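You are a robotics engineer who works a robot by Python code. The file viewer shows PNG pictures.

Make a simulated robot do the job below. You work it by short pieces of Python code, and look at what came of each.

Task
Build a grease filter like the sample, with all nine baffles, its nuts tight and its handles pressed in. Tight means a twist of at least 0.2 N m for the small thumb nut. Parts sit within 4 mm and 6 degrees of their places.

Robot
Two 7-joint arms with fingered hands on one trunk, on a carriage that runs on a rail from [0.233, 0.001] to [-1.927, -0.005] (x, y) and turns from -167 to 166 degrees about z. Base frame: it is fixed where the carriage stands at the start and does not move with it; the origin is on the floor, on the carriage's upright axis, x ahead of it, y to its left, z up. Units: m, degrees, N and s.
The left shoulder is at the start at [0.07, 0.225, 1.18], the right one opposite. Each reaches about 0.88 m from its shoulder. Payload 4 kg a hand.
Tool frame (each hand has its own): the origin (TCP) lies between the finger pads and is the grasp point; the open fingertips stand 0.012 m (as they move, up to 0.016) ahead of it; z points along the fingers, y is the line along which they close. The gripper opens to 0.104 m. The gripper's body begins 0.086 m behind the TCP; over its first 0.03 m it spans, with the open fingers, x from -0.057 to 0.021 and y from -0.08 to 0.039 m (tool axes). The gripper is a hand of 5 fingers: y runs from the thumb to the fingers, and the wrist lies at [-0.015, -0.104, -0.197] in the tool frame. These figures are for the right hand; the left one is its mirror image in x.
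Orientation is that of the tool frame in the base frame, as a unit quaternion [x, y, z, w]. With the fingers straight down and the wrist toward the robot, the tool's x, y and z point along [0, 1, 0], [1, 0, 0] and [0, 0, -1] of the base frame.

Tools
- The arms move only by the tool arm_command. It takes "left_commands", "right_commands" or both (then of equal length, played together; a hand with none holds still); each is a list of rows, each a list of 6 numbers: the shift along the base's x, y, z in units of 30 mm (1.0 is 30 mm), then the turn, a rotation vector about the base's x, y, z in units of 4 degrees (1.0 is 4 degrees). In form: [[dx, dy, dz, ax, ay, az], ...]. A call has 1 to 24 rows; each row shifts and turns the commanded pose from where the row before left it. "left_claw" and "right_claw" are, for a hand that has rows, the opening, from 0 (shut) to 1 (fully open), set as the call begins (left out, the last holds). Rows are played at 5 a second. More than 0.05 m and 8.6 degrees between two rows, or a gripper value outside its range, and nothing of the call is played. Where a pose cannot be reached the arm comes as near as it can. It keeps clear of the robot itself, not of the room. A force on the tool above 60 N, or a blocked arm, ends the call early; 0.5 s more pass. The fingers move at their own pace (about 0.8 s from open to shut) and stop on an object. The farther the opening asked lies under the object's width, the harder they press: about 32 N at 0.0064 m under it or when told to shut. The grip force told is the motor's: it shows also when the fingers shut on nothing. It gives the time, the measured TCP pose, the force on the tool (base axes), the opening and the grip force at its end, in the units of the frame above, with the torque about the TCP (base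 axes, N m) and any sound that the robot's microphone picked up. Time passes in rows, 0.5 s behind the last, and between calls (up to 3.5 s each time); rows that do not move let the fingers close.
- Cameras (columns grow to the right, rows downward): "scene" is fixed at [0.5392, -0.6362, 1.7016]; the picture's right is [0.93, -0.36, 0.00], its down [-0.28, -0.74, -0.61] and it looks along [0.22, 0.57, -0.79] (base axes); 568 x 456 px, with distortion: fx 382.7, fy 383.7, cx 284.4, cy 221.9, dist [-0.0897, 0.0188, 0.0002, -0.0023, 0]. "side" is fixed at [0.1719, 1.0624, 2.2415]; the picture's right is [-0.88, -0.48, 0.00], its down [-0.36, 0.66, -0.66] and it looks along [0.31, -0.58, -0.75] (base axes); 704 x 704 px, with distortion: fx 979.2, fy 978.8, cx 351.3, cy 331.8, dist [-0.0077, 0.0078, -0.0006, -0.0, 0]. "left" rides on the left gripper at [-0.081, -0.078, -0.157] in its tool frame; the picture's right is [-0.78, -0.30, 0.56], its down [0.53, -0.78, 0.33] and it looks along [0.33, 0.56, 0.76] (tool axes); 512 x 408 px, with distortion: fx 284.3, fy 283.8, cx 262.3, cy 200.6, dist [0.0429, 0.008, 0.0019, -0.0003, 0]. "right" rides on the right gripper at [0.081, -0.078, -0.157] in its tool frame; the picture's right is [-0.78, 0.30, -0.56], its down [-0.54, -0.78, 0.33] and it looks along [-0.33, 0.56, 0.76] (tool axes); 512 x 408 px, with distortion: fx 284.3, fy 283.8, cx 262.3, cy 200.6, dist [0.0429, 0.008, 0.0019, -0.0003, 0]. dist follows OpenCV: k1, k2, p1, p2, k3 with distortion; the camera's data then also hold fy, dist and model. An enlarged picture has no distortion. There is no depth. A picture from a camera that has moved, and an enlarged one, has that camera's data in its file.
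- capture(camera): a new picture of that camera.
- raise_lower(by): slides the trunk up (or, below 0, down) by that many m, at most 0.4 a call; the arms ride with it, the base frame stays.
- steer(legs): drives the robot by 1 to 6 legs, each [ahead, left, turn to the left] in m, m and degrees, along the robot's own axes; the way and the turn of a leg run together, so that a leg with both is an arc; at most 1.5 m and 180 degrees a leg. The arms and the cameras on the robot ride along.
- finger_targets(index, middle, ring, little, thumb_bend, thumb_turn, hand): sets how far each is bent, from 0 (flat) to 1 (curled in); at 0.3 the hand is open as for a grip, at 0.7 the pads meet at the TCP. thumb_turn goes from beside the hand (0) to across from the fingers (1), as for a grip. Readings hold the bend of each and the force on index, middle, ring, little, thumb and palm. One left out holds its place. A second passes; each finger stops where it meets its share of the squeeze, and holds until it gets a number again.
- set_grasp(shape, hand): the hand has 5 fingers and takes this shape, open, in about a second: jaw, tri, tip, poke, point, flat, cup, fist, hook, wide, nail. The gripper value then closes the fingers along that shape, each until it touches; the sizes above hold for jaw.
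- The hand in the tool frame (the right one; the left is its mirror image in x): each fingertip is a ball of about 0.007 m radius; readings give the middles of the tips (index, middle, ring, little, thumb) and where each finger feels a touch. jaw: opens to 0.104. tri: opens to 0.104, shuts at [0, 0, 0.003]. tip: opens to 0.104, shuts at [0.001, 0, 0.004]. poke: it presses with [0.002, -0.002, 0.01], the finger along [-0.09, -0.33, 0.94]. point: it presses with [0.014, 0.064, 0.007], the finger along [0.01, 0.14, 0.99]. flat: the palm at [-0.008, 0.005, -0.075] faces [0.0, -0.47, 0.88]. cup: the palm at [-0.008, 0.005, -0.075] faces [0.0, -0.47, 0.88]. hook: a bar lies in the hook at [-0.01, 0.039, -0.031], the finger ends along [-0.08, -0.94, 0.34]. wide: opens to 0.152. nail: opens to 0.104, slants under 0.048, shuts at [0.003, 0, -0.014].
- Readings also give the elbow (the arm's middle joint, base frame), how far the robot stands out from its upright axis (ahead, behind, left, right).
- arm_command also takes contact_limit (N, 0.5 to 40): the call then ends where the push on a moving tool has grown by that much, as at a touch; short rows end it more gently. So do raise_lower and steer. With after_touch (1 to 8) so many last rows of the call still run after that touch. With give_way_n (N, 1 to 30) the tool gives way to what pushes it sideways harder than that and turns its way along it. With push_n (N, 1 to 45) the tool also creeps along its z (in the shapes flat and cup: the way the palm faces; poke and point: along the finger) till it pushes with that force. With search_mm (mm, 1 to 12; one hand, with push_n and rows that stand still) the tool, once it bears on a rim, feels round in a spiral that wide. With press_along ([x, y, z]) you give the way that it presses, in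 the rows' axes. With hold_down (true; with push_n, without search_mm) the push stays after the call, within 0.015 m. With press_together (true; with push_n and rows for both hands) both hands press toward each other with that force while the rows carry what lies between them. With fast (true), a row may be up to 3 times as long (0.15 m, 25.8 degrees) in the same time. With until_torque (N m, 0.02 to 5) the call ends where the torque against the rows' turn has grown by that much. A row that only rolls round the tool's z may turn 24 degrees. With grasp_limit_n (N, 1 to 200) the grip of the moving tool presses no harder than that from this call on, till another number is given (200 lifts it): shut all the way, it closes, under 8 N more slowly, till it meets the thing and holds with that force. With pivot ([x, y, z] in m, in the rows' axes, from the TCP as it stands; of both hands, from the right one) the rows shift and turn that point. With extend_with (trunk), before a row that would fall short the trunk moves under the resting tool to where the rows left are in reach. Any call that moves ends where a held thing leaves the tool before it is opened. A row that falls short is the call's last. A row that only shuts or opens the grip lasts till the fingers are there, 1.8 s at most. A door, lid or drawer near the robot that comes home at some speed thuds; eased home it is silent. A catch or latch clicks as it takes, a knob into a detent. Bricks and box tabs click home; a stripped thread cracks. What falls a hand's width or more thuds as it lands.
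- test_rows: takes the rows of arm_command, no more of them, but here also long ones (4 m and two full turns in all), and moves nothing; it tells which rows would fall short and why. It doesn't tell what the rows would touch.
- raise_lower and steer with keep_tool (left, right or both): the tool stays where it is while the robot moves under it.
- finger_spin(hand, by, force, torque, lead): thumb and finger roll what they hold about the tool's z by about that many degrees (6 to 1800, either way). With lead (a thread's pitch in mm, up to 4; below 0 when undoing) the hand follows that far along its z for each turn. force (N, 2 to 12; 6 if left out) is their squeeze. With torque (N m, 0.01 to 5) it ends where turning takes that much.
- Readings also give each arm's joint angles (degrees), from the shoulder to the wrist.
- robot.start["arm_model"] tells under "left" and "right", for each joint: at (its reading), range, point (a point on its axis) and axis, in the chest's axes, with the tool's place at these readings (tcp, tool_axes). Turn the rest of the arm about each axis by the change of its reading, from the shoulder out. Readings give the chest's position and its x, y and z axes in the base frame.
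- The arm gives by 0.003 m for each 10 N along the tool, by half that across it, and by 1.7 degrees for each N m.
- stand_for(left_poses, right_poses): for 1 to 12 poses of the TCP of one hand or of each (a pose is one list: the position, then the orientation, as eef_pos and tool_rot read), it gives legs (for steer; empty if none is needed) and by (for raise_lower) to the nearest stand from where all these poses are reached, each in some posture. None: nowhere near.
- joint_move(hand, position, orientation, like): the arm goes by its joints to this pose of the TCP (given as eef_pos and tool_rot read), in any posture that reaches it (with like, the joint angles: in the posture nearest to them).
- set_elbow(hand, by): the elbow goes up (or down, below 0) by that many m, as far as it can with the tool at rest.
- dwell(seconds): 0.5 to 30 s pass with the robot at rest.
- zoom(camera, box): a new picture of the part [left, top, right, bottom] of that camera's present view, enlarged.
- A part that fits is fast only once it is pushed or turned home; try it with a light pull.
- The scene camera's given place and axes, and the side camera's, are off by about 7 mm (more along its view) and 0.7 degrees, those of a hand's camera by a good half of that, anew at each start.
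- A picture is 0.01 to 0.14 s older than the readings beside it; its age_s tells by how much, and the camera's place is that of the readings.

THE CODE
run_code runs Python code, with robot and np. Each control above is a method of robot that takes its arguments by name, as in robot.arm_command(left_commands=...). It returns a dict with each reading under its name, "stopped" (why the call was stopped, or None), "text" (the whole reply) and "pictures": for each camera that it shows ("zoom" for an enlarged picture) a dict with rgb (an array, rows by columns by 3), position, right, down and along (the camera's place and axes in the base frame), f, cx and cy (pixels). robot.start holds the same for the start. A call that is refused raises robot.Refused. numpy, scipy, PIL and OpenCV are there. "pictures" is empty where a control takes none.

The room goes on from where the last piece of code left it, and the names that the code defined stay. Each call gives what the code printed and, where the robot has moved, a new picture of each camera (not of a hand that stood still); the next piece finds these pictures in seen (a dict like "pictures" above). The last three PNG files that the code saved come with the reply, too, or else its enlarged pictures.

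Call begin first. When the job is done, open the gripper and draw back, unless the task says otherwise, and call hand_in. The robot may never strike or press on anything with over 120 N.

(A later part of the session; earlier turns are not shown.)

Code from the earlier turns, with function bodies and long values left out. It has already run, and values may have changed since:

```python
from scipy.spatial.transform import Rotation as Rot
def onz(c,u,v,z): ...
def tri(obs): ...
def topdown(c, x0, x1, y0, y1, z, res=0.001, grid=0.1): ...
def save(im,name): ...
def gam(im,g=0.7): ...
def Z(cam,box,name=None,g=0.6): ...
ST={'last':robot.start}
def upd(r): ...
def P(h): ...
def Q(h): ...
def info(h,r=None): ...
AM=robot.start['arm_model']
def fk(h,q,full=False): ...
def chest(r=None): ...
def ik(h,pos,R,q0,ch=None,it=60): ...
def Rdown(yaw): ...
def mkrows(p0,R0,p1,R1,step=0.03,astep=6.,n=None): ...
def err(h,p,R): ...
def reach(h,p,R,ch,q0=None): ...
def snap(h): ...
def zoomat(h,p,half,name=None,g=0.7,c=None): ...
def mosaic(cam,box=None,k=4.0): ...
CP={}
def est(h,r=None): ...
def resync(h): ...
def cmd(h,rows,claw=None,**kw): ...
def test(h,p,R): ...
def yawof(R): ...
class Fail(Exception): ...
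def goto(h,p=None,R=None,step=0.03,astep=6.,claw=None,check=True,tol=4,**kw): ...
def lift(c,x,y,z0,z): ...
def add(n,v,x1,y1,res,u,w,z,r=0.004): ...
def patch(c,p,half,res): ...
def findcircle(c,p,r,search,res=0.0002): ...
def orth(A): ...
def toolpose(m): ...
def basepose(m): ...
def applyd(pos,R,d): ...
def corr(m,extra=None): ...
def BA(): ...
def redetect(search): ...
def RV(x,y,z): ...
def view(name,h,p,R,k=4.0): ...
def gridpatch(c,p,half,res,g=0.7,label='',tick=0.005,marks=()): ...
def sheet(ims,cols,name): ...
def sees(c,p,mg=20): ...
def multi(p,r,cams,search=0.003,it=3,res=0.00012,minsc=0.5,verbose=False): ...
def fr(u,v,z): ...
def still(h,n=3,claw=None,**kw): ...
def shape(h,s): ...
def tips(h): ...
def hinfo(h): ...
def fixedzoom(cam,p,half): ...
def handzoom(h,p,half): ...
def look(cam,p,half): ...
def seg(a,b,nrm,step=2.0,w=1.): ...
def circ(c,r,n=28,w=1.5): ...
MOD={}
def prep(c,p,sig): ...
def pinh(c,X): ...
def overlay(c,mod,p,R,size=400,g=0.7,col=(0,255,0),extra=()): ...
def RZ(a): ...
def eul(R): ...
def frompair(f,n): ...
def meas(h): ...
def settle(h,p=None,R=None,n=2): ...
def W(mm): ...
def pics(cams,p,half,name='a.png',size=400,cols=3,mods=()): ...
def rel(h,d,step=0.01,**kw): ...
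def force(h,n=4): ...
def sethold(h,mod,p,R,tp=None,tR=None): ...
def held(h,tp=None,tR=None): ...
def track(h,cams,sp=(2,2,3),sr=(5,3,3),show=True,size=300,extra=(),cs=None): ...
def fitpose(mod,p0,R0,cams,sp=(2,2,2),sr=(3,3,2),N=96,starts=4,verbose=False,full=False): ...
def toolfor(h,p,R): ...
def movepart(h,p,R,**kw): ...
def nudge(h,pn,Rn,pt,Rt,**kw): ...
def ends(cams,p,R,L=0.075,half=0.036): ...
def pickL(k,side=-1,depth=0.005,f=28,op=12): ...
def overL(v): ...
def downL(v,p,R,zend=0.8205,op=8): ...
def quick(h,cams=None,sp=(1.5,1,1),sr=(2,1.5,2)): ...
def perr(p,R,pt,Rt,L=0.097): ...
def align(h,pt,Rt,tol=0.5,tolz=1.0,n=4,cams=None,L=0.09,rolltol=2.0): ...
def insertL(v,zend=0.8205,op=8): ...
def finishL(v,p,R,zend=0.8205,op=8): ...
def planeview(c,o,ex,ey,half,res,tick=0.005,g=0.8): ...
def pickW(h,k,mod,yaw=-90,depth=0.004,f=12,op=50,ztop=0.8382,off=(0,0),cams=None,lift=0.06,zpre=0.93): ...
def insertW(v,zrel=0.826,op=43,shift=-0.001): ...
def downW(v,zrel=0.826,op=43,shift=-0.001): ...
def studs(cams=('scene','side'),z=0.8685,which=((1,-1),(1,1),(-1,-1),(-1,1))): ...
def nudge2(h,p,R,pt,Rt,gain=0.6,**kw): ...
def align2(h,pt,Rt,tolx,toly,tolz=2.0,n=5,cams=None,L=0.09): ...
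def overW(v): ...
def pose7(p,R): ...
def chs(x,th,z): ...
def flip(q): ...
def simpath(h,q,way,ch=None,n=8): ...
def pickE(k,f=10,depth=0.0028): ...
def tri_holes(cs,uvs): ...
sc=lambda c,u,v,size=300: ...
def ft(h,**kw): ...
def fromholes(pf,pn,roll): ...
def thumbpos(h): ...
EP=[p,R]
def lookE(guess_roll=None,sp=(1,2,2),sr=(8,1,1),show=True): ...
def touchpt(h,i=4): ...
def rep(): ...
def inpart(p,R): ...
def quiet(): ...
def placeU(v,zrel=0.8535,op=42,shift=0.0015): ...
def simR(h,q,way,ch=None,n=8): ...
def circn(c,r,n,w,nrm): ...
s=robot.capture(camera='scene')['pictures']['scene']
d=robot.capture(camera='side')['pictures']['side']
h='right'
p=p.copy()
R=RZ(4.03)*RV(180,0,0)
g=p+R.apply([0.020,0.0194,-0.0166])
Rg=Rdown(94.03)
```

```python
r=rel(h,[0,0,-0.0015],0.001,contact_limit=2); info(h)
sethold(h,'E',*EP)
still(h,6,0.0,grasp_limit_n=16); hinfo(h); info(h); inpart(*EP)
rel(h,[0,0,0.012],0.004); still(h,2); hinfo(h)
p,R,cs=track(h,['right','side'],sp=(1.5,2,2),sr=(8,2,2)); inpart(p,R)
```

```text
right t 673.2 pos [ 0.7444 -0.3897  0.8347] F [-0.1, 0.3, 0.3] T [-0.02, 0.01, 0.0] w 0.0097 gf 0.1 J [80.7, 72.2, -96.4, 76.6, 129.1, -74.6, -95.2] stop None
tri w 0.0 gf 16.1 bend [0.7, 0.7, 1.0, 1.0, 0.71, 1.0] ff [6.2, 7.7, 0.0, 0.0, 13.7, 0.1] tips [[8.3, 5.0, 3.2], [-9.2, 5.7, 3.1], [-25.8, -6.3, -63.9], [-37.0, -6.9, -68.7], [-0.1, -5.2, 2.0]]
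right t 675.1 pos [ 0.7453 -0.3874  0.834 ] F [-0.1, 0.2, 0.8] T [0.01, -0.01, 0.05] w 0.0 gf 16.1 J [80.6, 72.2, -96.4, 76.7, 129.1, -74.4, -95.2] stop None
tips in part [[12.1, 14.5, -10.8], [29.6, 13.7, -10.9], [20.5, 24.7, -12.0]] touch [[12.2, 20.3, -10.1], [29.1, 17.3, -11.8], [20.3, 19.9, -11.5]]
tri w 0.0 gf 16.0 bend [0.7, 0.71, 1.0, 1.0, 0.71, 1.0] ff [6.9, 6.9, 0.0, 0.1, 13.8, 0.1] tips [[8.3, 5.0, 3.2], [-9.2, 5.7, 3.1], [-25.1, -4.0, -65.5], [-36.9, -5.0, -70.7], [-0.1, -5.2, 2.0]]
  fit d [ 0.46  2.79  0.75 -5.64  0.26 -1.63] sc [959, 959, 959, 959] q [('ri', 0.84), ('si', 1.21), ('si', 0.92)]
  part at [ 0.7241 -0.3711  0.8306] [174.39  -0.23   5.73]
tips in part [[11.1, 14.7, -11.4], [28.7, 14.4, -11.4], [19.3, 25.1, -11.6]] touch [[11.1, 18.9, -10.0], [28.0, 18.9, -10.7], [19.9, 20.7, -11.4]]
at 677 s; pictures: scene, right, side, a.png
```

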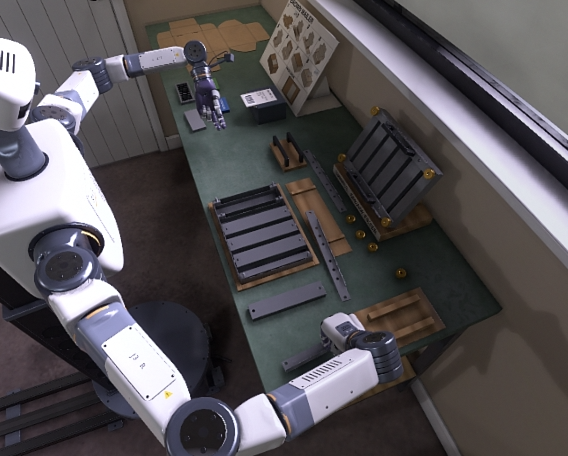

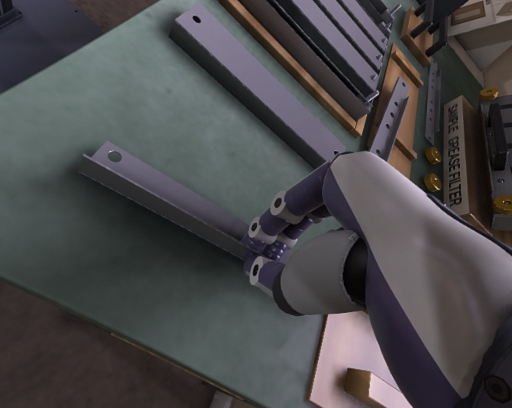

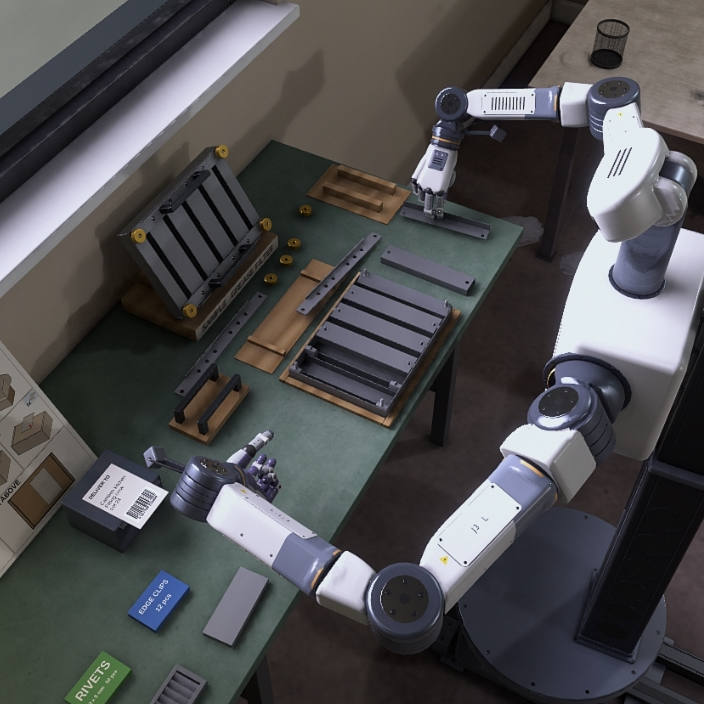

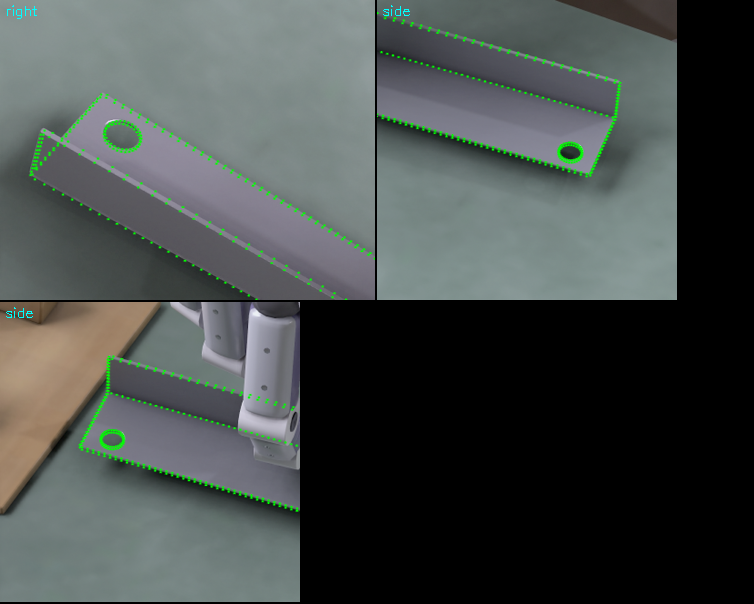

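```python
rel(h,[0,0,0.055],0.012)
qR=np.array(ST['last']['right_joint angles']); qL=np.array(ST['last']['left_joint angles'])
Rh=RV(80,0,0)*Rdown(-90)
for hp in [(0.68,0.22,0.93),(0.70,0.25,0.93),(0.66,0.25,0.92)]:
    way=[tuple(CP[h]),([0.72,-0.30,0.91],Rdown(0)),([0.70,-0.15,0.93],RV(20,0,0)*Rdown(-60)),([0.68,0.0,0.94],RV(50,0,0)*Rdown(-90)),([0.68,0.12,0.94],Rh),(hp,Rh)]
    for o in simR('right',qR,way): print(o)
    print('L'); 
    for o in simR('left',qL,[tuple(CP['left']),(np.array(hp)+[0.02,0.02,-0.005],RV(-79,0,0)*Rdown(90)),([0.70,0.2,0.93],RV(-30,0,0)*Rdown(90)),([0.70,0.115,0.90],RV(16,0,0)*Rdown(90)),([0.70,0.115,0.855],RV(16,0,0)*Rdown(90))]): print(o)
print(AM['right']['range'])
quiet()
```

```text
(array([ 64.,  73., -64.,  79., 119., -87., -85.]), 0.0)
(array([ 51.,  83., -57., 129.,  53., -66.,  57.]), 0.0)
(array([ 91.,  52., -92., 127.,  70., -98., 142.]), 0.0)
(array([ 91.,  41., -91., 117.,  92., -77., 172.]), 0.0)
(array([ 49.,  27., -54., 114.,  72., -73., 165.]), 0.0)
(array([ 36.,  -2., -40., 102.,  48., -90., 156.]), 0.0)
L
(array([ 69.,  71., -71.,  85., -55.,  83., -86.]), 0.0)
(array([ 67.,  65., -73.,  99., -61.,  69., -71.]), 0.0)
(array([ 100.,   43., -101.,  109.,  -88.,   90.,  -30.]), 0.0)
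(array([ 109.,   -6., -127.,   88.,  -78.,  106.,  -13.]), 0.0)
(array([ 102.,   -6., -127.,   86.,  -83.,  106.,  -11.]), 0.0)
(array([ 64.,  73., -64.,  79., 119., -87., -85.]), 0.0)
(array([ 51.,  83., -57., 129.,  53., -66.,  57.]), 0.0)
(array([ 91.,  52., -92., 127.,  70., -98., 142.]), 0.0)
(array([ 91.,  41., -91., 117.,  92., -77., 172.]), 0.0)
(array([ 49.,  27., -54., 114.,  72., -73., 165.]), 0.0)
(array([ 40.,  -5., -42.,  94.,  49., -87., 155.]), 0.0)
L
(array([ 69.,  71., -71.,  85., -55.,  83., -86.]), 0.0)
(array([ 68.,  64., -74.,  91., -59.,  73., -76.]), 0.0)
(array([ 100.,   43., -101.,  109.,  -88.,   90.,  -30.]), 0.0)
(array([ 109.,   -6., -127.,   88.,  -78.,  106.,  -13.]), 0.0)
(array([ 102.,   -6., -127.,   86.,  -83.,  106.,  -11.]), 0.0)
(array([ 64.,  73., -64.,  79., 119., -87., -85.]), 0.0)
(array([ 51.,  83., -57., 129.,  53., -66.,  57.]), 0.0)
(array([ 91.,  52., -92., 127.,  70., -98., 142.]), 0.0)
(array([ 91.,  41., -91., 117.,  92., -77., 172.]), 0.0)
(array([ 49.,  27., -54., 114.,  72., -73., 165.]), 0.0)
(array([ 33.,  -7., -42., 101.,  43., -90., 156.]), 0.0)
L
(array([ 69.,  71., -71.,  85., -55.,  83., -86.]), 0.0)
(array([ 64.,  70., -72., 100., -59.,  70., -76.]), 0.0)
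(array([ 100.,   44., -101.,  109.,  -88.,   90.,  -30.]), 0.0)
(array([ 109.,   -6., -127.,   88.,  -78.,  106.,  -13.]), 0.0)
(array([ 102.,   -6., -127.,   86.,  -83.,  106.,  -11.]), 0.0)
[[-66.0, 170.0], [-23.0, 147.0], [-147.0, 147.0], [2.0, 144.0], [-164.0, 164.0], [-115.0, 115.0], [-172.0, 172.0]]
at 678 s; pictures: scene, right, side, a.png
```

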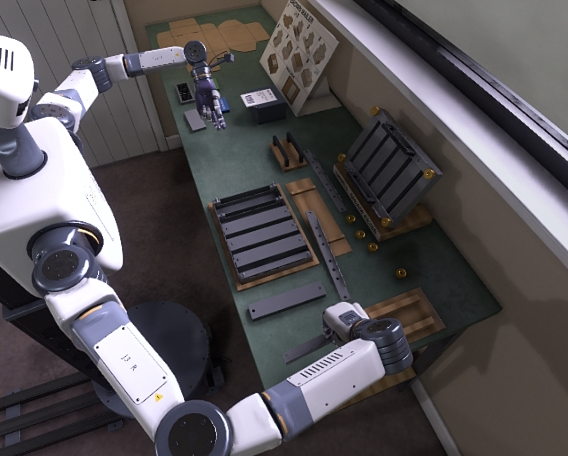

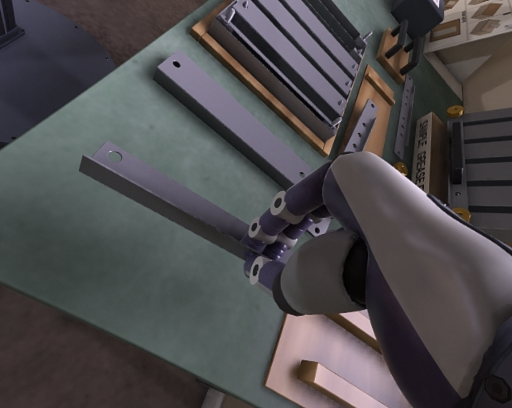

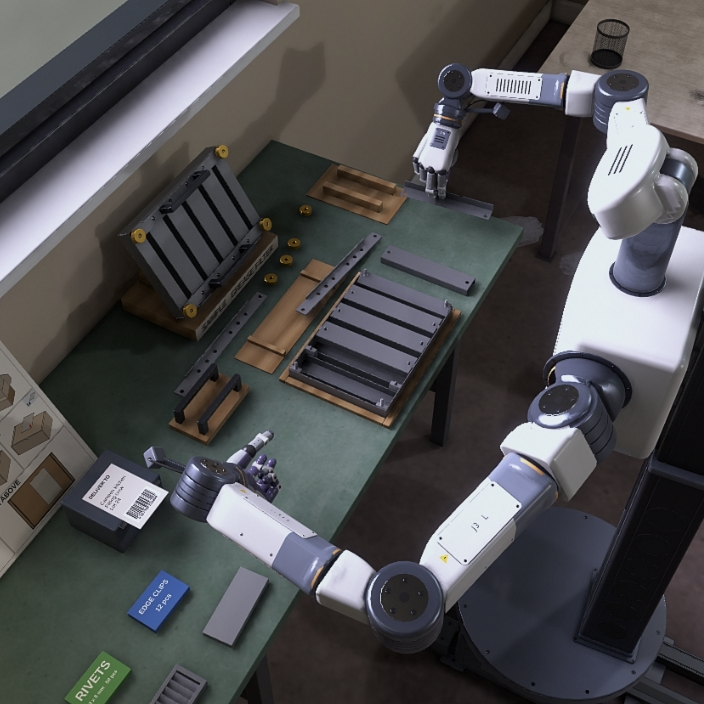

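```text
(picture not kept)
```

```python
goto(h,[0.73,-0.33,0.90],Rdown(45),step=0.015,astep=4)
goto(h,[0.72,-0.30,0.91],Rdown(0),step=0.015,astep=4); hinfo(h)
goto(h,[0.70,-0.15,0.93],RV(20,0,0)*Rdown(-55),step=0.015,astep=4); still(h,2); hinfo(h); info(h)
p,R,cs=track(h,['right','side','scene'],sp=(1.5,2,2),sr=(8,2,2)); inpart(p,R)
```

```text
tri w 0.0 gf 16.1 bend [0.7, 0.7, 1.0, 1.0, 0.71, 1.0] ff [6.8, 6.7, 0.1, 0.1, 13.3, 0.1] tips [[8.9, 5.4, 4.3], [-8.7, 6.4, 4.1], [-25.1, -4.0, -65.5], [-36.9, -5.0, -70.7], [0.9, -4.9, 1.6]]
tri w 0.0 gf 16.0 bend [0.7, 0.7, 1.0, 1.0, 0.71, 1.0] ff [6.8, 6.6, 0.1, 0.1, 13.3, 0.0] tips [[8.9, 5.4, 4.3], [-7.7, 4.9, 4.2], [-25.1, -4.0, -65.5], [-36.9, -5.0, -70.7], [0.9, -4.9, 1.6]]
right t 687.9 pos [ 0.7013 -0.1507  0.9284] F [-0.2, 0.5, -0.8] T [-0.03, 0.06, -0.02] w 0.0 gf 16.0 J [87.8, 53.4, -88.3, 128.3, 66.7, -97.8, 136.6] stop None
  fit d [-1.02 -0.26  1.64 -3.2   0.11  2.16] sc [1073, 1072, 1072, 1072] q [('ri', 1.03), ('si', 0.46), ('si', 0.47), ('sc', 1.21), ('sc', 0.11)]
  part at [ 0.7284 -0.1471  0.9106] [ 154.62   10.51 -146.74]
tips in part [[12.1, 14.6, -11.2], [28.7, 14.9, -11.0], [20.3, 25.1, -12.2]] touch [[12.4, 19.6, -11.8], [29.3, 19.5, -11.5], [18.9, 19.7, -11.6]]
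at 688 s; pictures: scene, right, side, a.png
```

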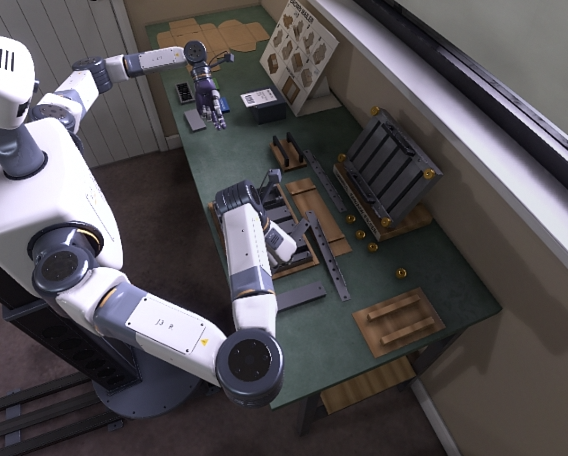

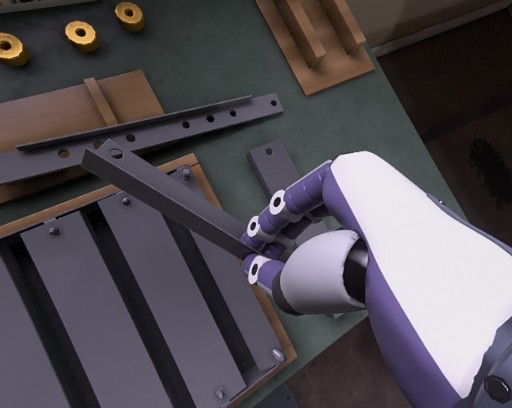

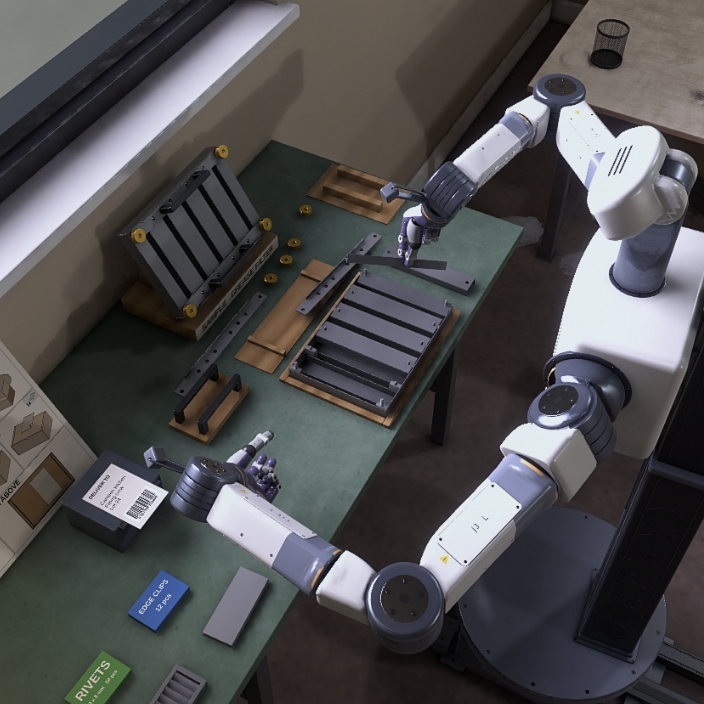

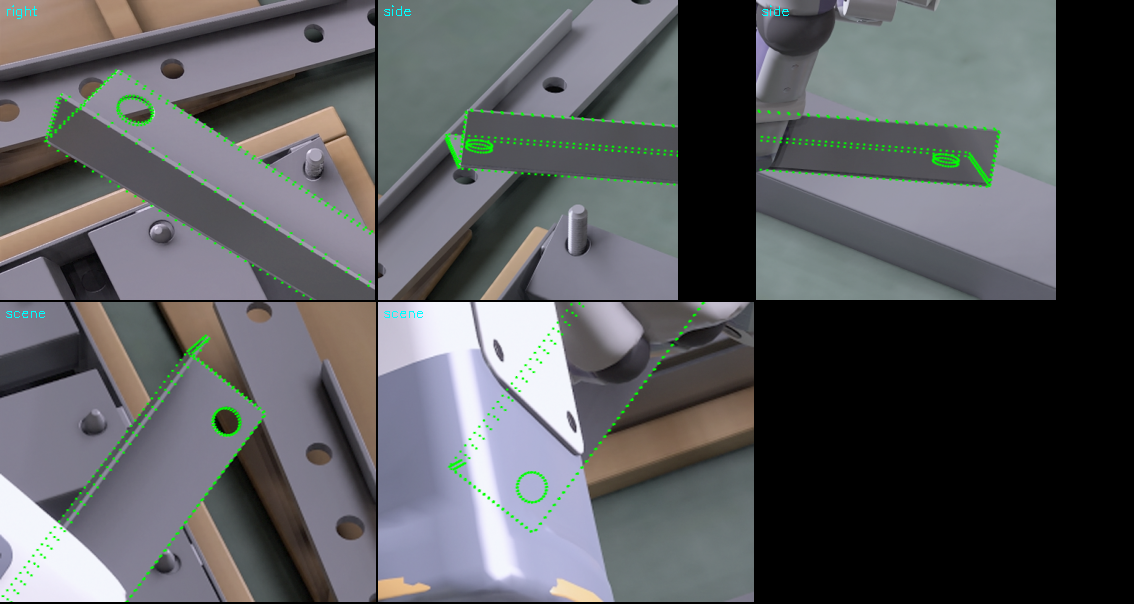

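```python
goto(h,[0.69,0.0,0.95],RV(50,0,0)*Rdown(-70),step=0.015,astep=3); info(h)
goto(h,[0.68,0.12,0.95],RV(75,0,0)*Rdown(-85),step=0.015,astep=3); info(h)
goto(h,[0.68,0.22,0.945],Rh,step=0.015,astep=3); still(h,3); hinfo(h); info(h)
p,R,cs=track(h,['right','side','scene','left'],sp=(1.5,2,2),sr=(8,2,2),size=260); inpart(p,R)
print('roll',np.degrees((R*RZ(180).inv()).as_rotvec()))
```

```text
right t 690.7 pos [ 0.6905 -0.0015  0.9483] F [0.1, 0.8, -0.7] T [0.01, 0.03, 0.01] w 0.0 gf 15.9 J [80.8, 42.1, -79.2, 122.7, 75.9, -81.8, 159.8] stop None
right t 693.1 pos [0.682  0.1203 0.9493] F [0.2, -0.1, -1.2] T [-0.01, 0.03, -0.04] w 0.0 gf 16.1 J [68.6, 32.1, -74.2, 114.9, 75.7, -62.6, 170.8] stop None
tri w 0.0 gf 15.2 bend [0.7, 0.71, 1.0, 1.0, 0.7, 1.0] ff [8.8, 6.6, 0.0, 0.1, 14.7, 0.0] tips [[10.2, 5.4, 4.1], [-9.9, 4.9, 3.0], [-25.1, -4.0, -65.5], [-36.9, -5.0, -70.7], [1.8, -6.0, 2.9]]
right t 695.7 pos [0.6802 0.2189 0.9444] F [1.2, 0.1, -1.8] T [0.0, 0.0, 0.02] w 0.0 gf 15.2 J [60.3, 14.6, -67.2, 102.9, 68.7, -65.8, 172.7] stop None
  fit d [ 0.08  0.39 -0.72  1.96 -0.45 -0.79] sc [1869, 1870, 1870, 1864] q [('ri', 1.12), ('si', 0.74), ('si', 0.86), ('sc', 0.61), ('sc', 0.71), ('le', 0.93), ('le', 0.43)]
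  part at [0.7018 0.2328 0.9234] [  92.95    0.36 -179.8 ]
tips in part [[10.5, 14.0, -11.2], [30.6, 14.7, -12.2], [18.9, 25.5, -11.1]] touch [[11.0, 18.6, -11.6], [30.4, 18.4, -11.7], [20.0, 20.7, -11.9]]
roll [-92.9529  -0.4374  -0.137 ]
at 696 s; pictures: scene, right, side, a.png
```

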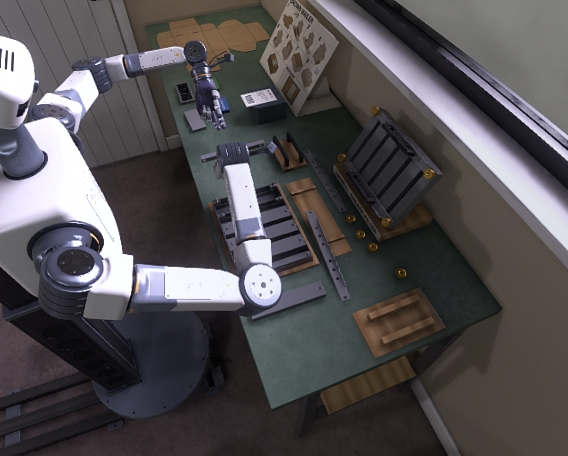

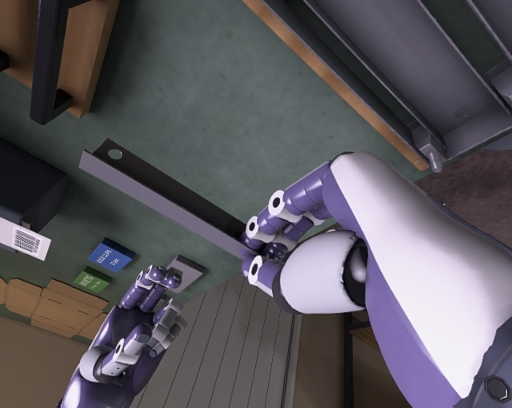

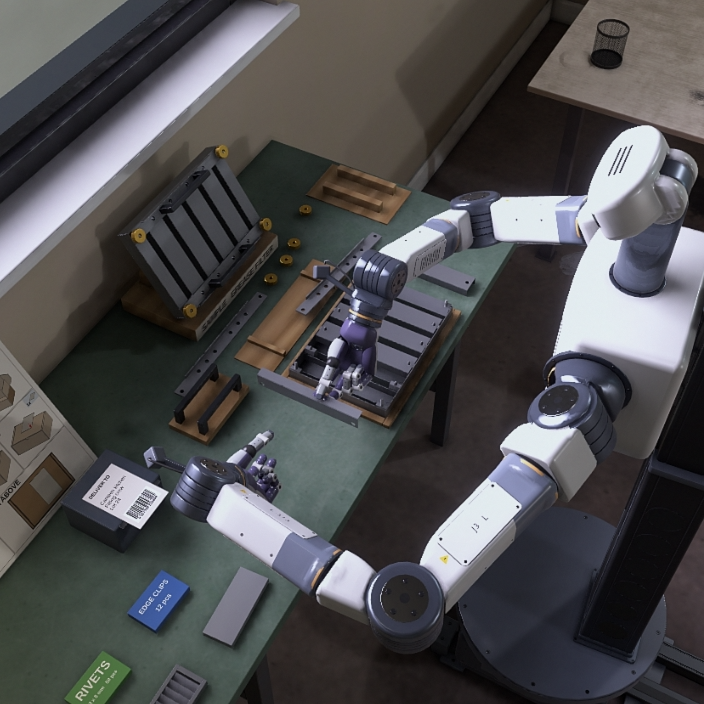

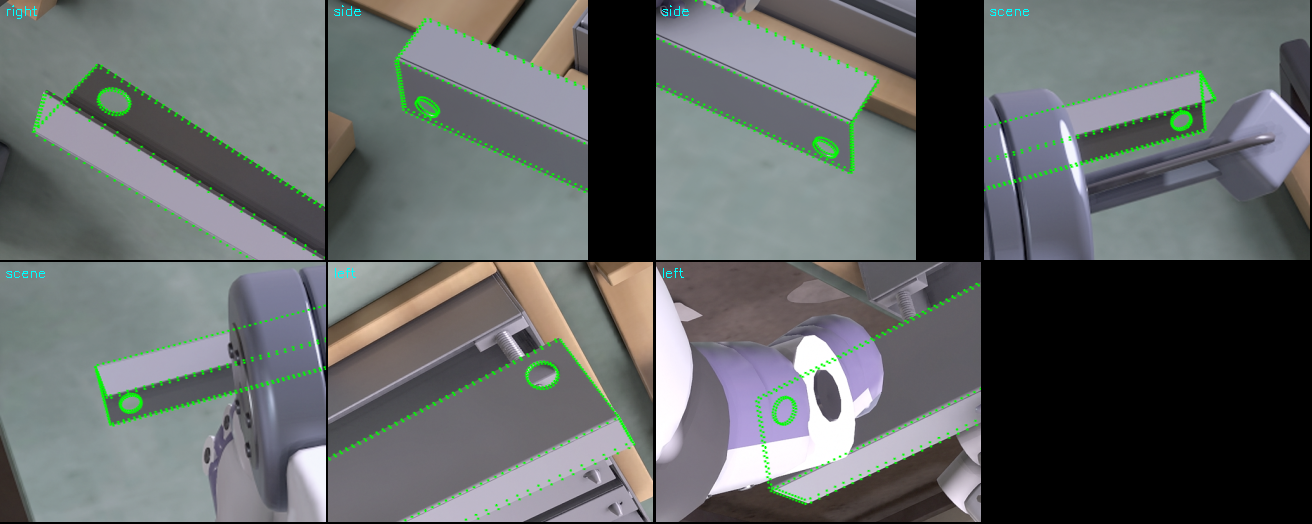

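```python
goto(h,[0.68,0.235,0.928],RZ(8)*Rh,step=0.008,astep=2); still(h,3); info(h); print(ST['last']['right_elbow'])
p,R,cs=track(h,['right','side','scene','left'],sp=(1.5,2,2),sr=(6,2,2),size=260,show=False); inpart(p,R)
L='left'; resync(L)
def notch(p,R,back=0.0,dz=0.0):
    Rt=R*RV(-21,0,0)*Rdown(-90); return p+R.apply([0,0.0115,0.0033])+Rt.apply([0,0,dz-back]),Rt
pt,Rt=notch(p,R,0.04); print(pt)
goto(L,pt,Rt,step=0.015,astep=3); print(settle(L,n=1)); info(L); hinfo(L)
cs=pics(['left','right','side','scene'],p+R.apply([0,0.008,0.01]),0.05,mods=[('E',p,R,(0,255,0))],cols=4,size=330)
```

```text
right t 697.6 pos [0.68   0.234  0.9276] F [-0.4, -0.6, -1.4] T [0.01, -0.04, -0.02] w 0.0 gf 15.6 J [60.2, 12.0, -67.5, 95.4, 75.6, -65.4, 159.3] stop None
[0.611, -0.2426, 0.9831]
  fit d [ 2.67 -2.61  0.33  1.07  2.12  5.72] sc [1691, 1691, 1691, 1690] q [('ri', 0.78), ('si', 0.93), ('si', 0.99), ('sc', 0.19), ('sc', 0.86), ('le', 0.91), ('le', 0.27)]
  part at [0.6967 0.2497 0.904 ] [  94.15   -5.57 -170.02]
tips in part [[12.1, 14.5, -11.1], [29.9, 14.2, -11.8], [21.0, 25.4, -12.6]] touch [[12.8, 18.8, -11.5], [29.4, 19.8, -11.6], [20.7, 20.2, -11.8]]
[0.6915 0.2919 0.9267]
(array([-0.6619, -0.4843,  0.0382]), array([-0.2512, -0.0435,  0.2506]))
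left t 700.4 pos [0.6908 0.2909 0.9266] F [-0.2, -0.6, -0.8] T [0.01, 0.04, 0.02] w 0.0408 gf 0.0 J [57.2, 70.0, -59.6, 100.9, -66.8, 76.1, -59.1] stop None
tri w 0.0408 gf 0.0 bend [0.54, 0.54, 0.95, 0.96, 0.54, 1.0] ff [0.0, 0.0, 0.1, 0.0, 0.0, 0.0] tips [[-8.9, 28.0, 4.4], [7.1, 28.8, 4.5], [24.5, -7.5, -54.9], [36.4, -7.8, -62.2], [-0.9, -28.8, 3.2]]
at 700 s; pictures: scene, right, left, side, a.png
```

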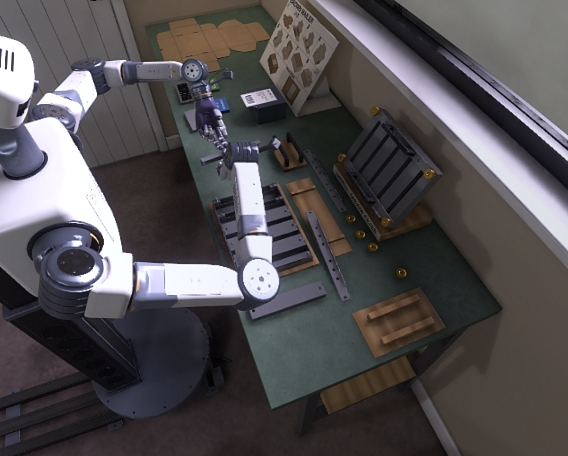

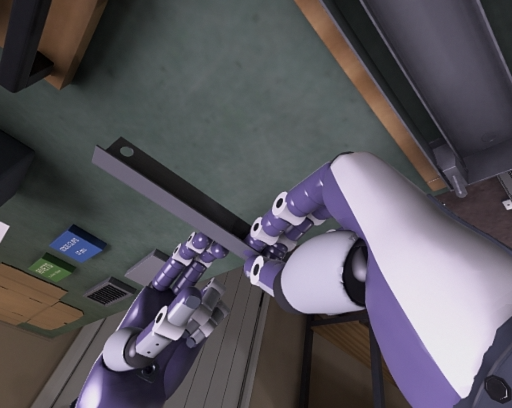

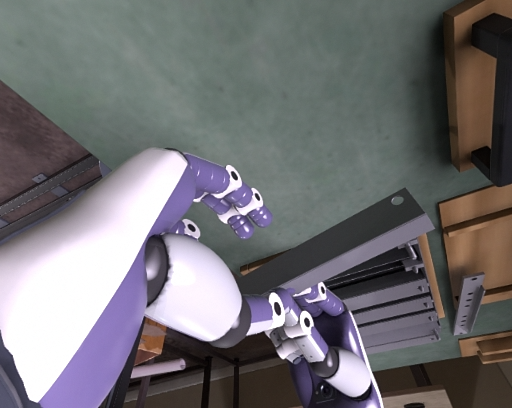

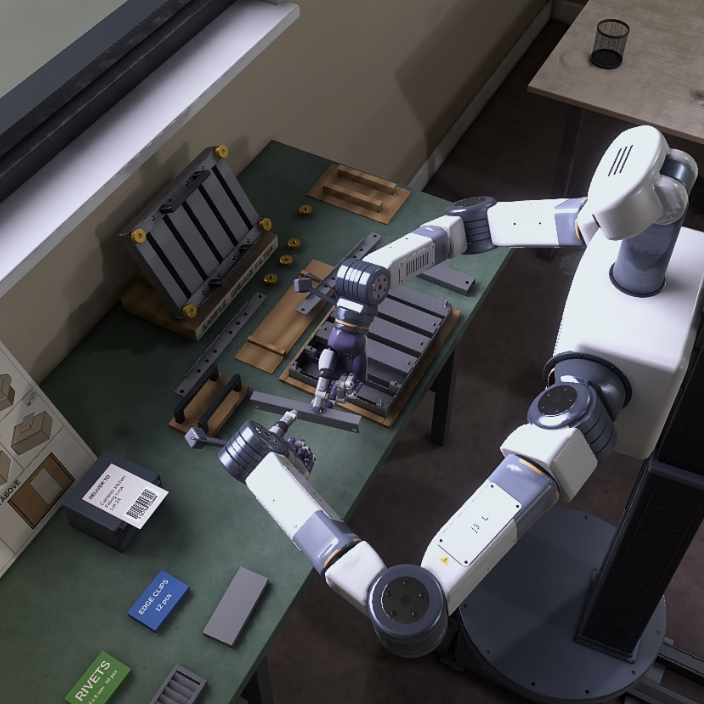

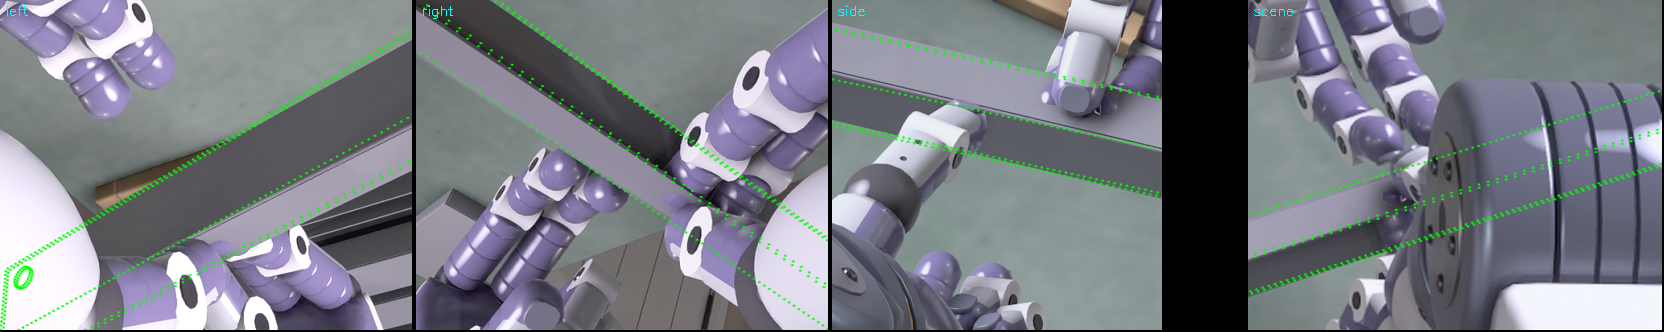

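```python
for i in range(4):
    still(h,3); p,R,q=quick(h,['right','side','left'],sp=(1.5,2,2),sr=(3,3,4)); print(p,eul(R),q.round(1),ST['last']['right_finger forces'],(tips(h)[[0,1,4]]*1000).round(1).tolist())
quiet()
```

```text
[0.697  0.2498 0.9046] [  94.06   -4.06 -170.37] [0.8 1.  1.  1.1] [8.2, 6.3, 0.0, 0.0, 13.8, 0.1] [[7.8, 6.2, 4.5], [-9.9, 4.9, 3.0], [-0.7, -4.9, 2.4]]
[0.6968 0.2498 0.9047] [  94.05   -4.1  -170.39] [0.9 1.  1.  1.1] [8.2, 6.1, 0.0, 0.0, 13.7, 0.0] [[7.8, 6.2, 4.5], [-9.9, 4.9, 3.0], [-0.7, -4.9, 2.4]]
[0.697  0.2497 0.905 ] [  94.01   -3.27 -170.35] [0.8 1.  1.  1.1] [8.2, 6.2, 0.0, 0.1, 13.6, 0.1] [[7.8, 6.2, 4.5], [-9.9, 4.9, 3.0], [-0.7, -4.9, 2.4]]
[0.697  0.2497 0.9052] [  94.08   -3.05 -170.35] [0.8 1.  1.  1.2] [8.2, 6.2, 0.0, 0.1, 13.6, 0.0] [[7.8, 6.2, 4.5], [-9.9, 4.9, 3.0], [-0.7, -4.9, 2.4]]
at 703 s; pictures: scene, side, a.png
```

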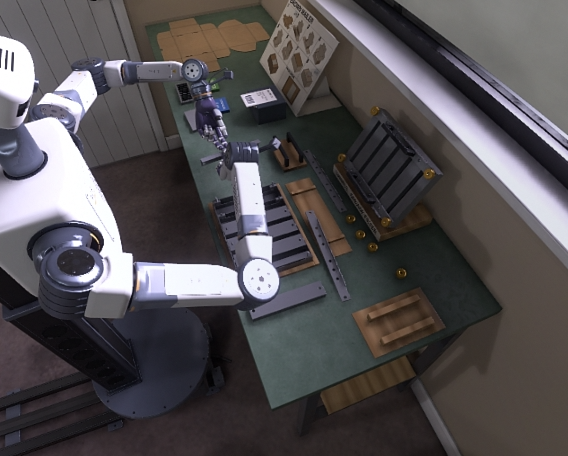

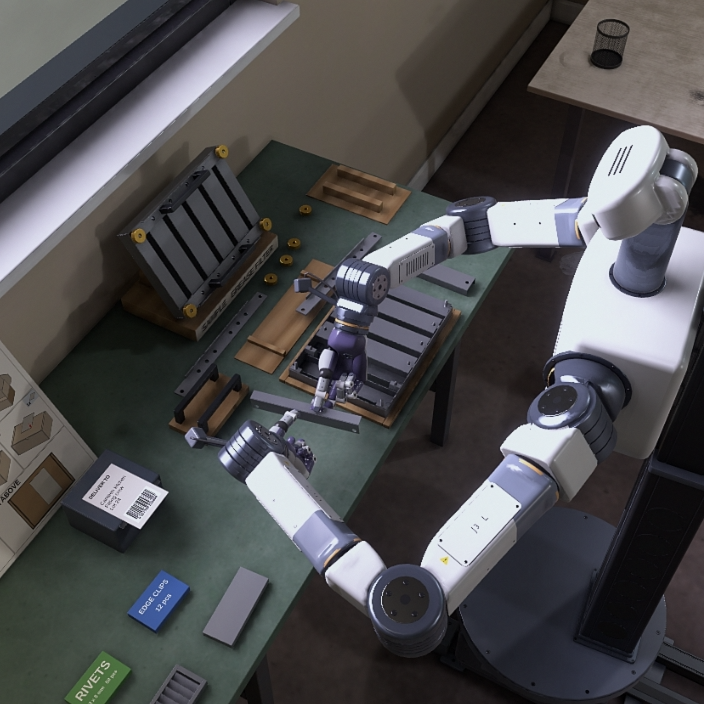

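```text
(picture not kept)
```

```python
def inp(hh,p,R):
    tp,tR=meas(hh); print(hh,'tips in part',(R.inv().apply(tp+tR.apply(tips(hh))-p)*1000).round(1)[[0,1,4]].tolist(),'touch',[None if touchpt(hh,i) is None else (R.inv().apply(touchpt(hh,i)-p)*1000).round(1).tolist() for i in(0,1,4)],'ff',ST['last'][hh+'_finger forces'])
p,R,q=quick(h,['right','side','left'],sp=(1.5,2,2),sr=(3,3,4))
r=goto(L,*notch(p,R,0.016),step=0.006,contact_limit=2); print(settle(L,n=1))
p,R,q=quick(h,['right','side','left'],sp=(1.5,2,2),sr=(3,3,4)); print(p,eul(R),q.round(1))
r=goto(L,*notch(p,R,0.0,0.0005),step=0.004,contact_limit=2); still(L,2); info(L)
p,R,q=quick(h,['right','side','left'],sp=(1.5,2,2),sr=(3,3,4)); print(p,eul(R),q.round(1)); inp(L,p,R); inp(h,p,R)
cs=pics(['left','right','side'],p+R.apply([0,0.008,0.0]),0.04,mods=[('E',p,R,(0,255,0))],cols=3,size=420)
```

```text
(array([ 0.7251, -0.1317, -0.0412]), array([-0.1661,  0.2345,  0.1593]))
[0.6971 0.2497 0.9052] [  94.09   -3.01 -170.34] [0.8 0.9 1.  0.9]
left t 707.9 pos [0.6956 0.2527 0.9148] F [-1.0, 0.4, -0.1] T [0.0, -0.01, 0.04] w 0.0408 gf 0.1 J [56.8, 66.9, -61.4, 104.8, -72.1, 71.0, -54.7] stop None
[0.701  0.2495 0.9092] [  94.63    6.38 -172.3 ] [0.7 0.7 0.8 0.4]
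left tips in part [[-0.6, -21.7, 9.4], [15.3, -19.9, 8.8], [-2.2, 32.0, -10.8]] touch [None, None, None] ff [0.0, 0.0, 0.1, 0.0, 0.0, 0.0]
right tips in part [[11.1, 14.2, -11.0], [29.2, 14.5, -11.2], [20.1, 24.0, -11.7]] touch [[10.5, 18.5, -11.3], [29.4, 18.5, -11.6], [20.5, 19.7, -11.7]] ff [7.6, 6.2, 0.1, 0.0, 13.0, 0.1]
at 708 s; pictures: scene, left, side, a.png
```

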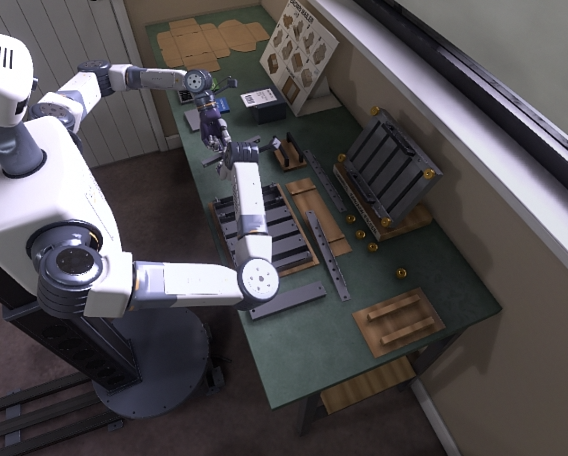

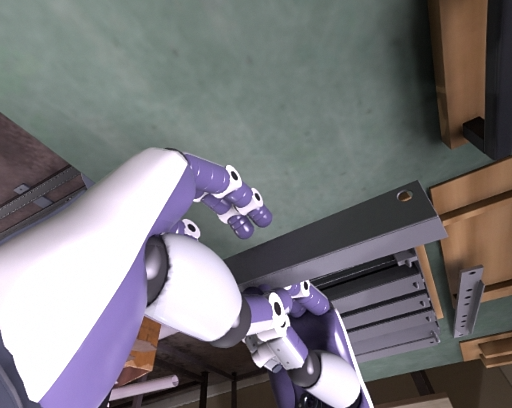

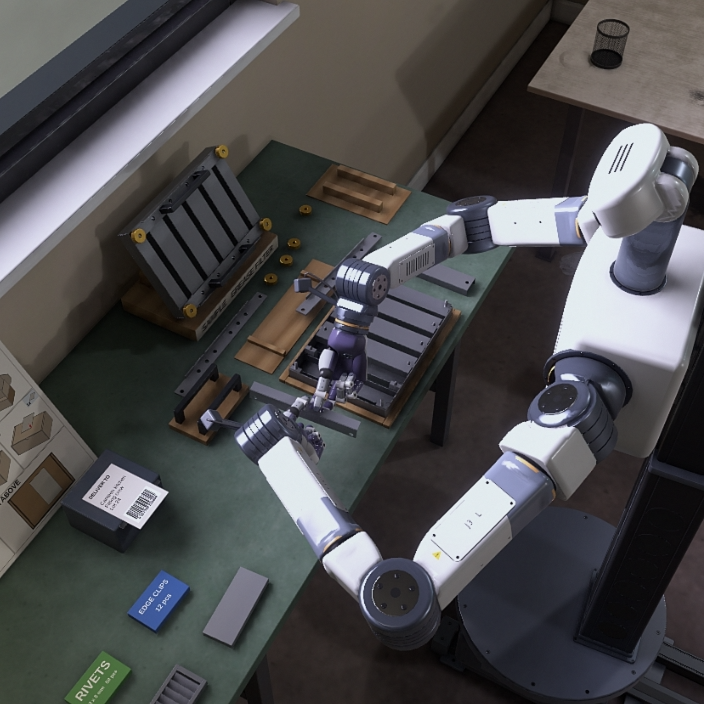

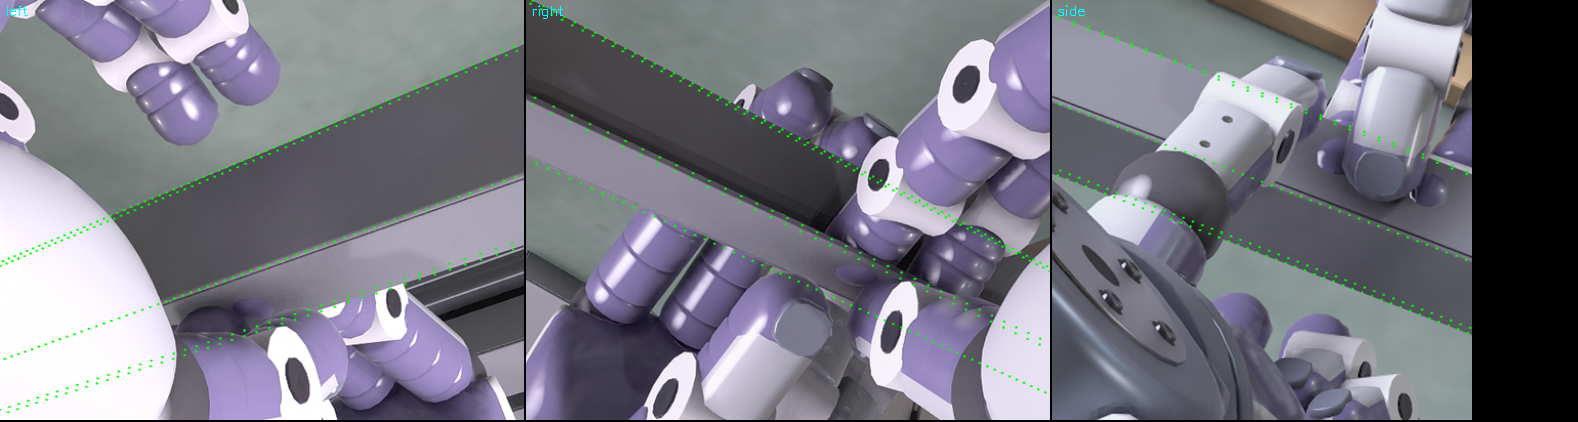

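```python
still(h,2); p,R,q=quick(h,['right','side','left'],sp=(2,3,2),sr=(3,3,5)); print(p,eul(R),q.round(1))
# target: mid-way pitch about the right pinch
e=eul(R); piv=p+R.apply([0.020,0.0194,-0.0115]); Rm=Rot.from_euler('xyz',[e[0],0.5*e[1]+0.5*1.5,e[2]],degrees=True); pm=piv-Rm.apply([0.020,0.0194,-0.0115]); print(eul(Rm))
r=goto(L,*notch(pm,Rm,0.0,0.0003),step=0.003,astep=2,contact_limit=2); still(L,2)
p,R,q=quick(h,['right','side','left'],sp=(2,3,2),sr=(3,3,5)); print(p,eul(R),q.round(1)); inp(L,p,R)
still(L,4,W(30),grasp_limit_n=5)
p,R,q=quick(h,['right','side','left'],sp=(2,3,2),sr=(3,3,5)); print(p,eul(R),q.round(1)); inp(L,p,R)
quiet()
```

```text
[0.7012 0.2493 0.9086] [  94.41    6.23 -172.92] [0.8 0.8 0.9 0.7]
[  94.41    3.87 -172.92]
[0.7004 0.2496 0.908 ] [  94.75    4.26 -172.21] [0.9 0.8 0.8 0.7]
left tips in part [[-8.8, -17.5, 8.1], [7.2, -18.1, 8.4], [-1.2, 35.9, -11.5]] touch [None, None, None] ff [0.0, 0.0, 0.0, 0.1, 0.0, 0.0]
[0.6991 0.249  0.9066] [  95.63    0.95 -172.09] [0.9 0.8 0.9 0.7]
left tips in part [[-11.4, -9.8, 7.0], [5.9, -10.4, 6.9], [-0.3, 31.4, -9.8]] touch [None, None, None] ff [0.0, 0.0, 0.0, 0.1, 0.0, 0.1]
at 712 s; pictures: scene, left, side, a.png
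```

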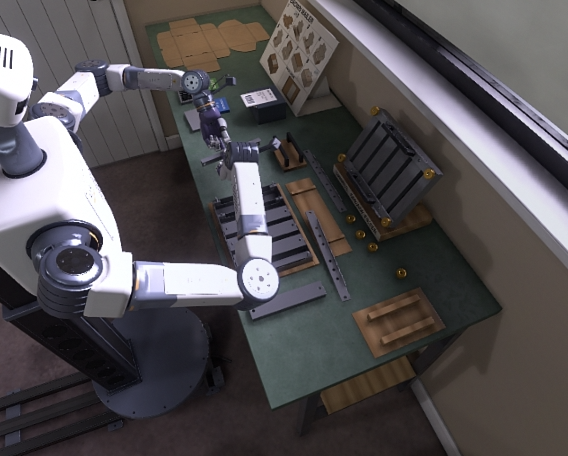

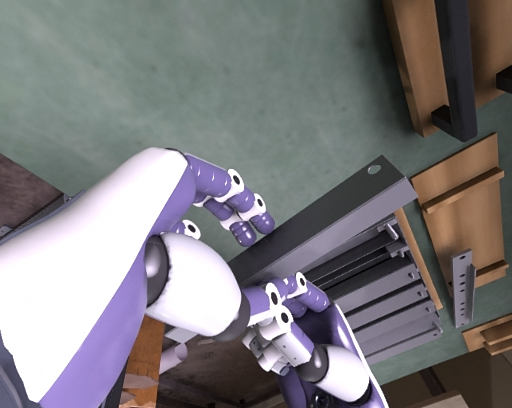

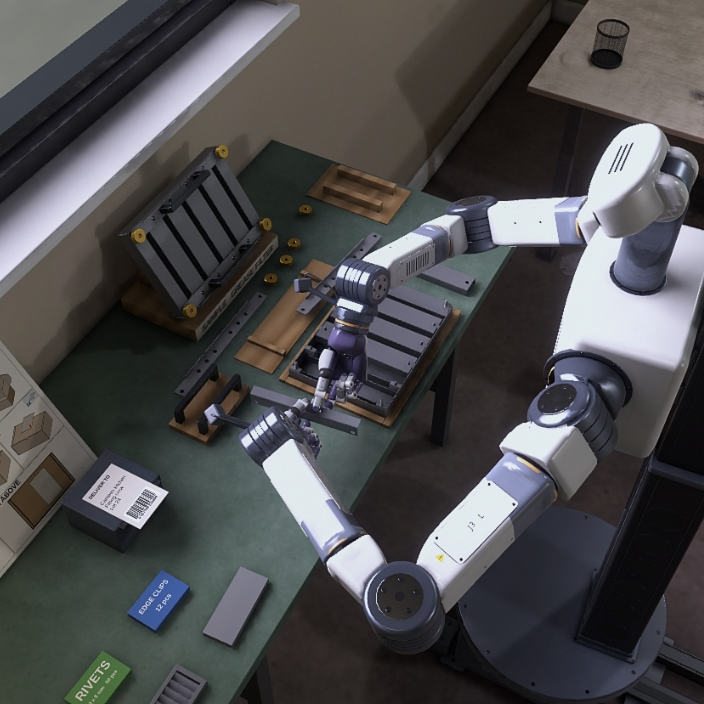

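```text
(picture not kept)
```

```python
rel(L,R.apply([0,0,-0.0007]),0.001)
still(L,7,0.0,grasp_limit_n=5); hinfo(L)
p,R,q=quick(h,['right','side','left'],sp=(2,3,2),sr=(4,3,5)); print(p,eul(R),q.round(1)); inp(L,p,R); inp(h,p,R); info(L); info(h)
cs=pics(['left','right','side'],p+R.apply([0,0.005,0.0]),0.032,mods=[('E',p,R,(0,255,0))],cols=3,size=420)
```

```text
tri w 0.0176 gf 5.0 bend [0.63, 0.61, 1.0, 1.0, 0.64, 1.0] ff [3.5, 2.7, 0.1, 0.0, 5.0, 0.0] tips [[-9.9, 16.0, 3.6], [7.7, 18.1, 3.6], [25.2, -6.6, -63.4], [36.4, -7.0, -68.1], [0.0, -16.9, 3.0]]
[0.7003 0.2465 0.9072] [  99.29    3.17 -173.44] [0.7 0.4 0.7 1.1]
left tips in part [[-9.4, -3.3, 7.1], [8.2, -5.5, 8.0], [0.9, 26.4, -6.7]] touch [[-13.7, -6.8, -0.2], [3.9, -6.6, 0.9], [1.1, 20.6, -7.0]] ff [3.5, 2.7, 0.1, 0.0, 5.0, 0.0]
right tips in part [[12.4, 13.8, -10.3], [29.7, 14.0, -10.8], [20.9, 24.8, -11.7]] touch [[12.0, 18.6, -9.7], [30.2, 18.9, -10.1], [20.7, 20.0, -12.0]] ff [7.8, 7.0, 0.1, 0.1, 13.9, 0.1]
left t 714.2 pos [0.6976 0.2517 0.9188] F [0.0, 1.1, 0.6] T [0.05, 0.02, -0.02] w 0.0176 gf 5.0 J [55.3, 68.3, -60.5, 106.7, -73.9, 66.6, -60.3] stop None
right t 714.2 pos [0.6801 0.2336 0.9276] F [1.0, -2.1, -1.2] T [-0.06, -0.01, 0.0] w 0.0 gf 15.6 J [59.8, 12.1, -67.7, 95.3, 75.4, -65.1, 159.0] stop None
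at 714 s; pictures: scene, left, side, a.png
```

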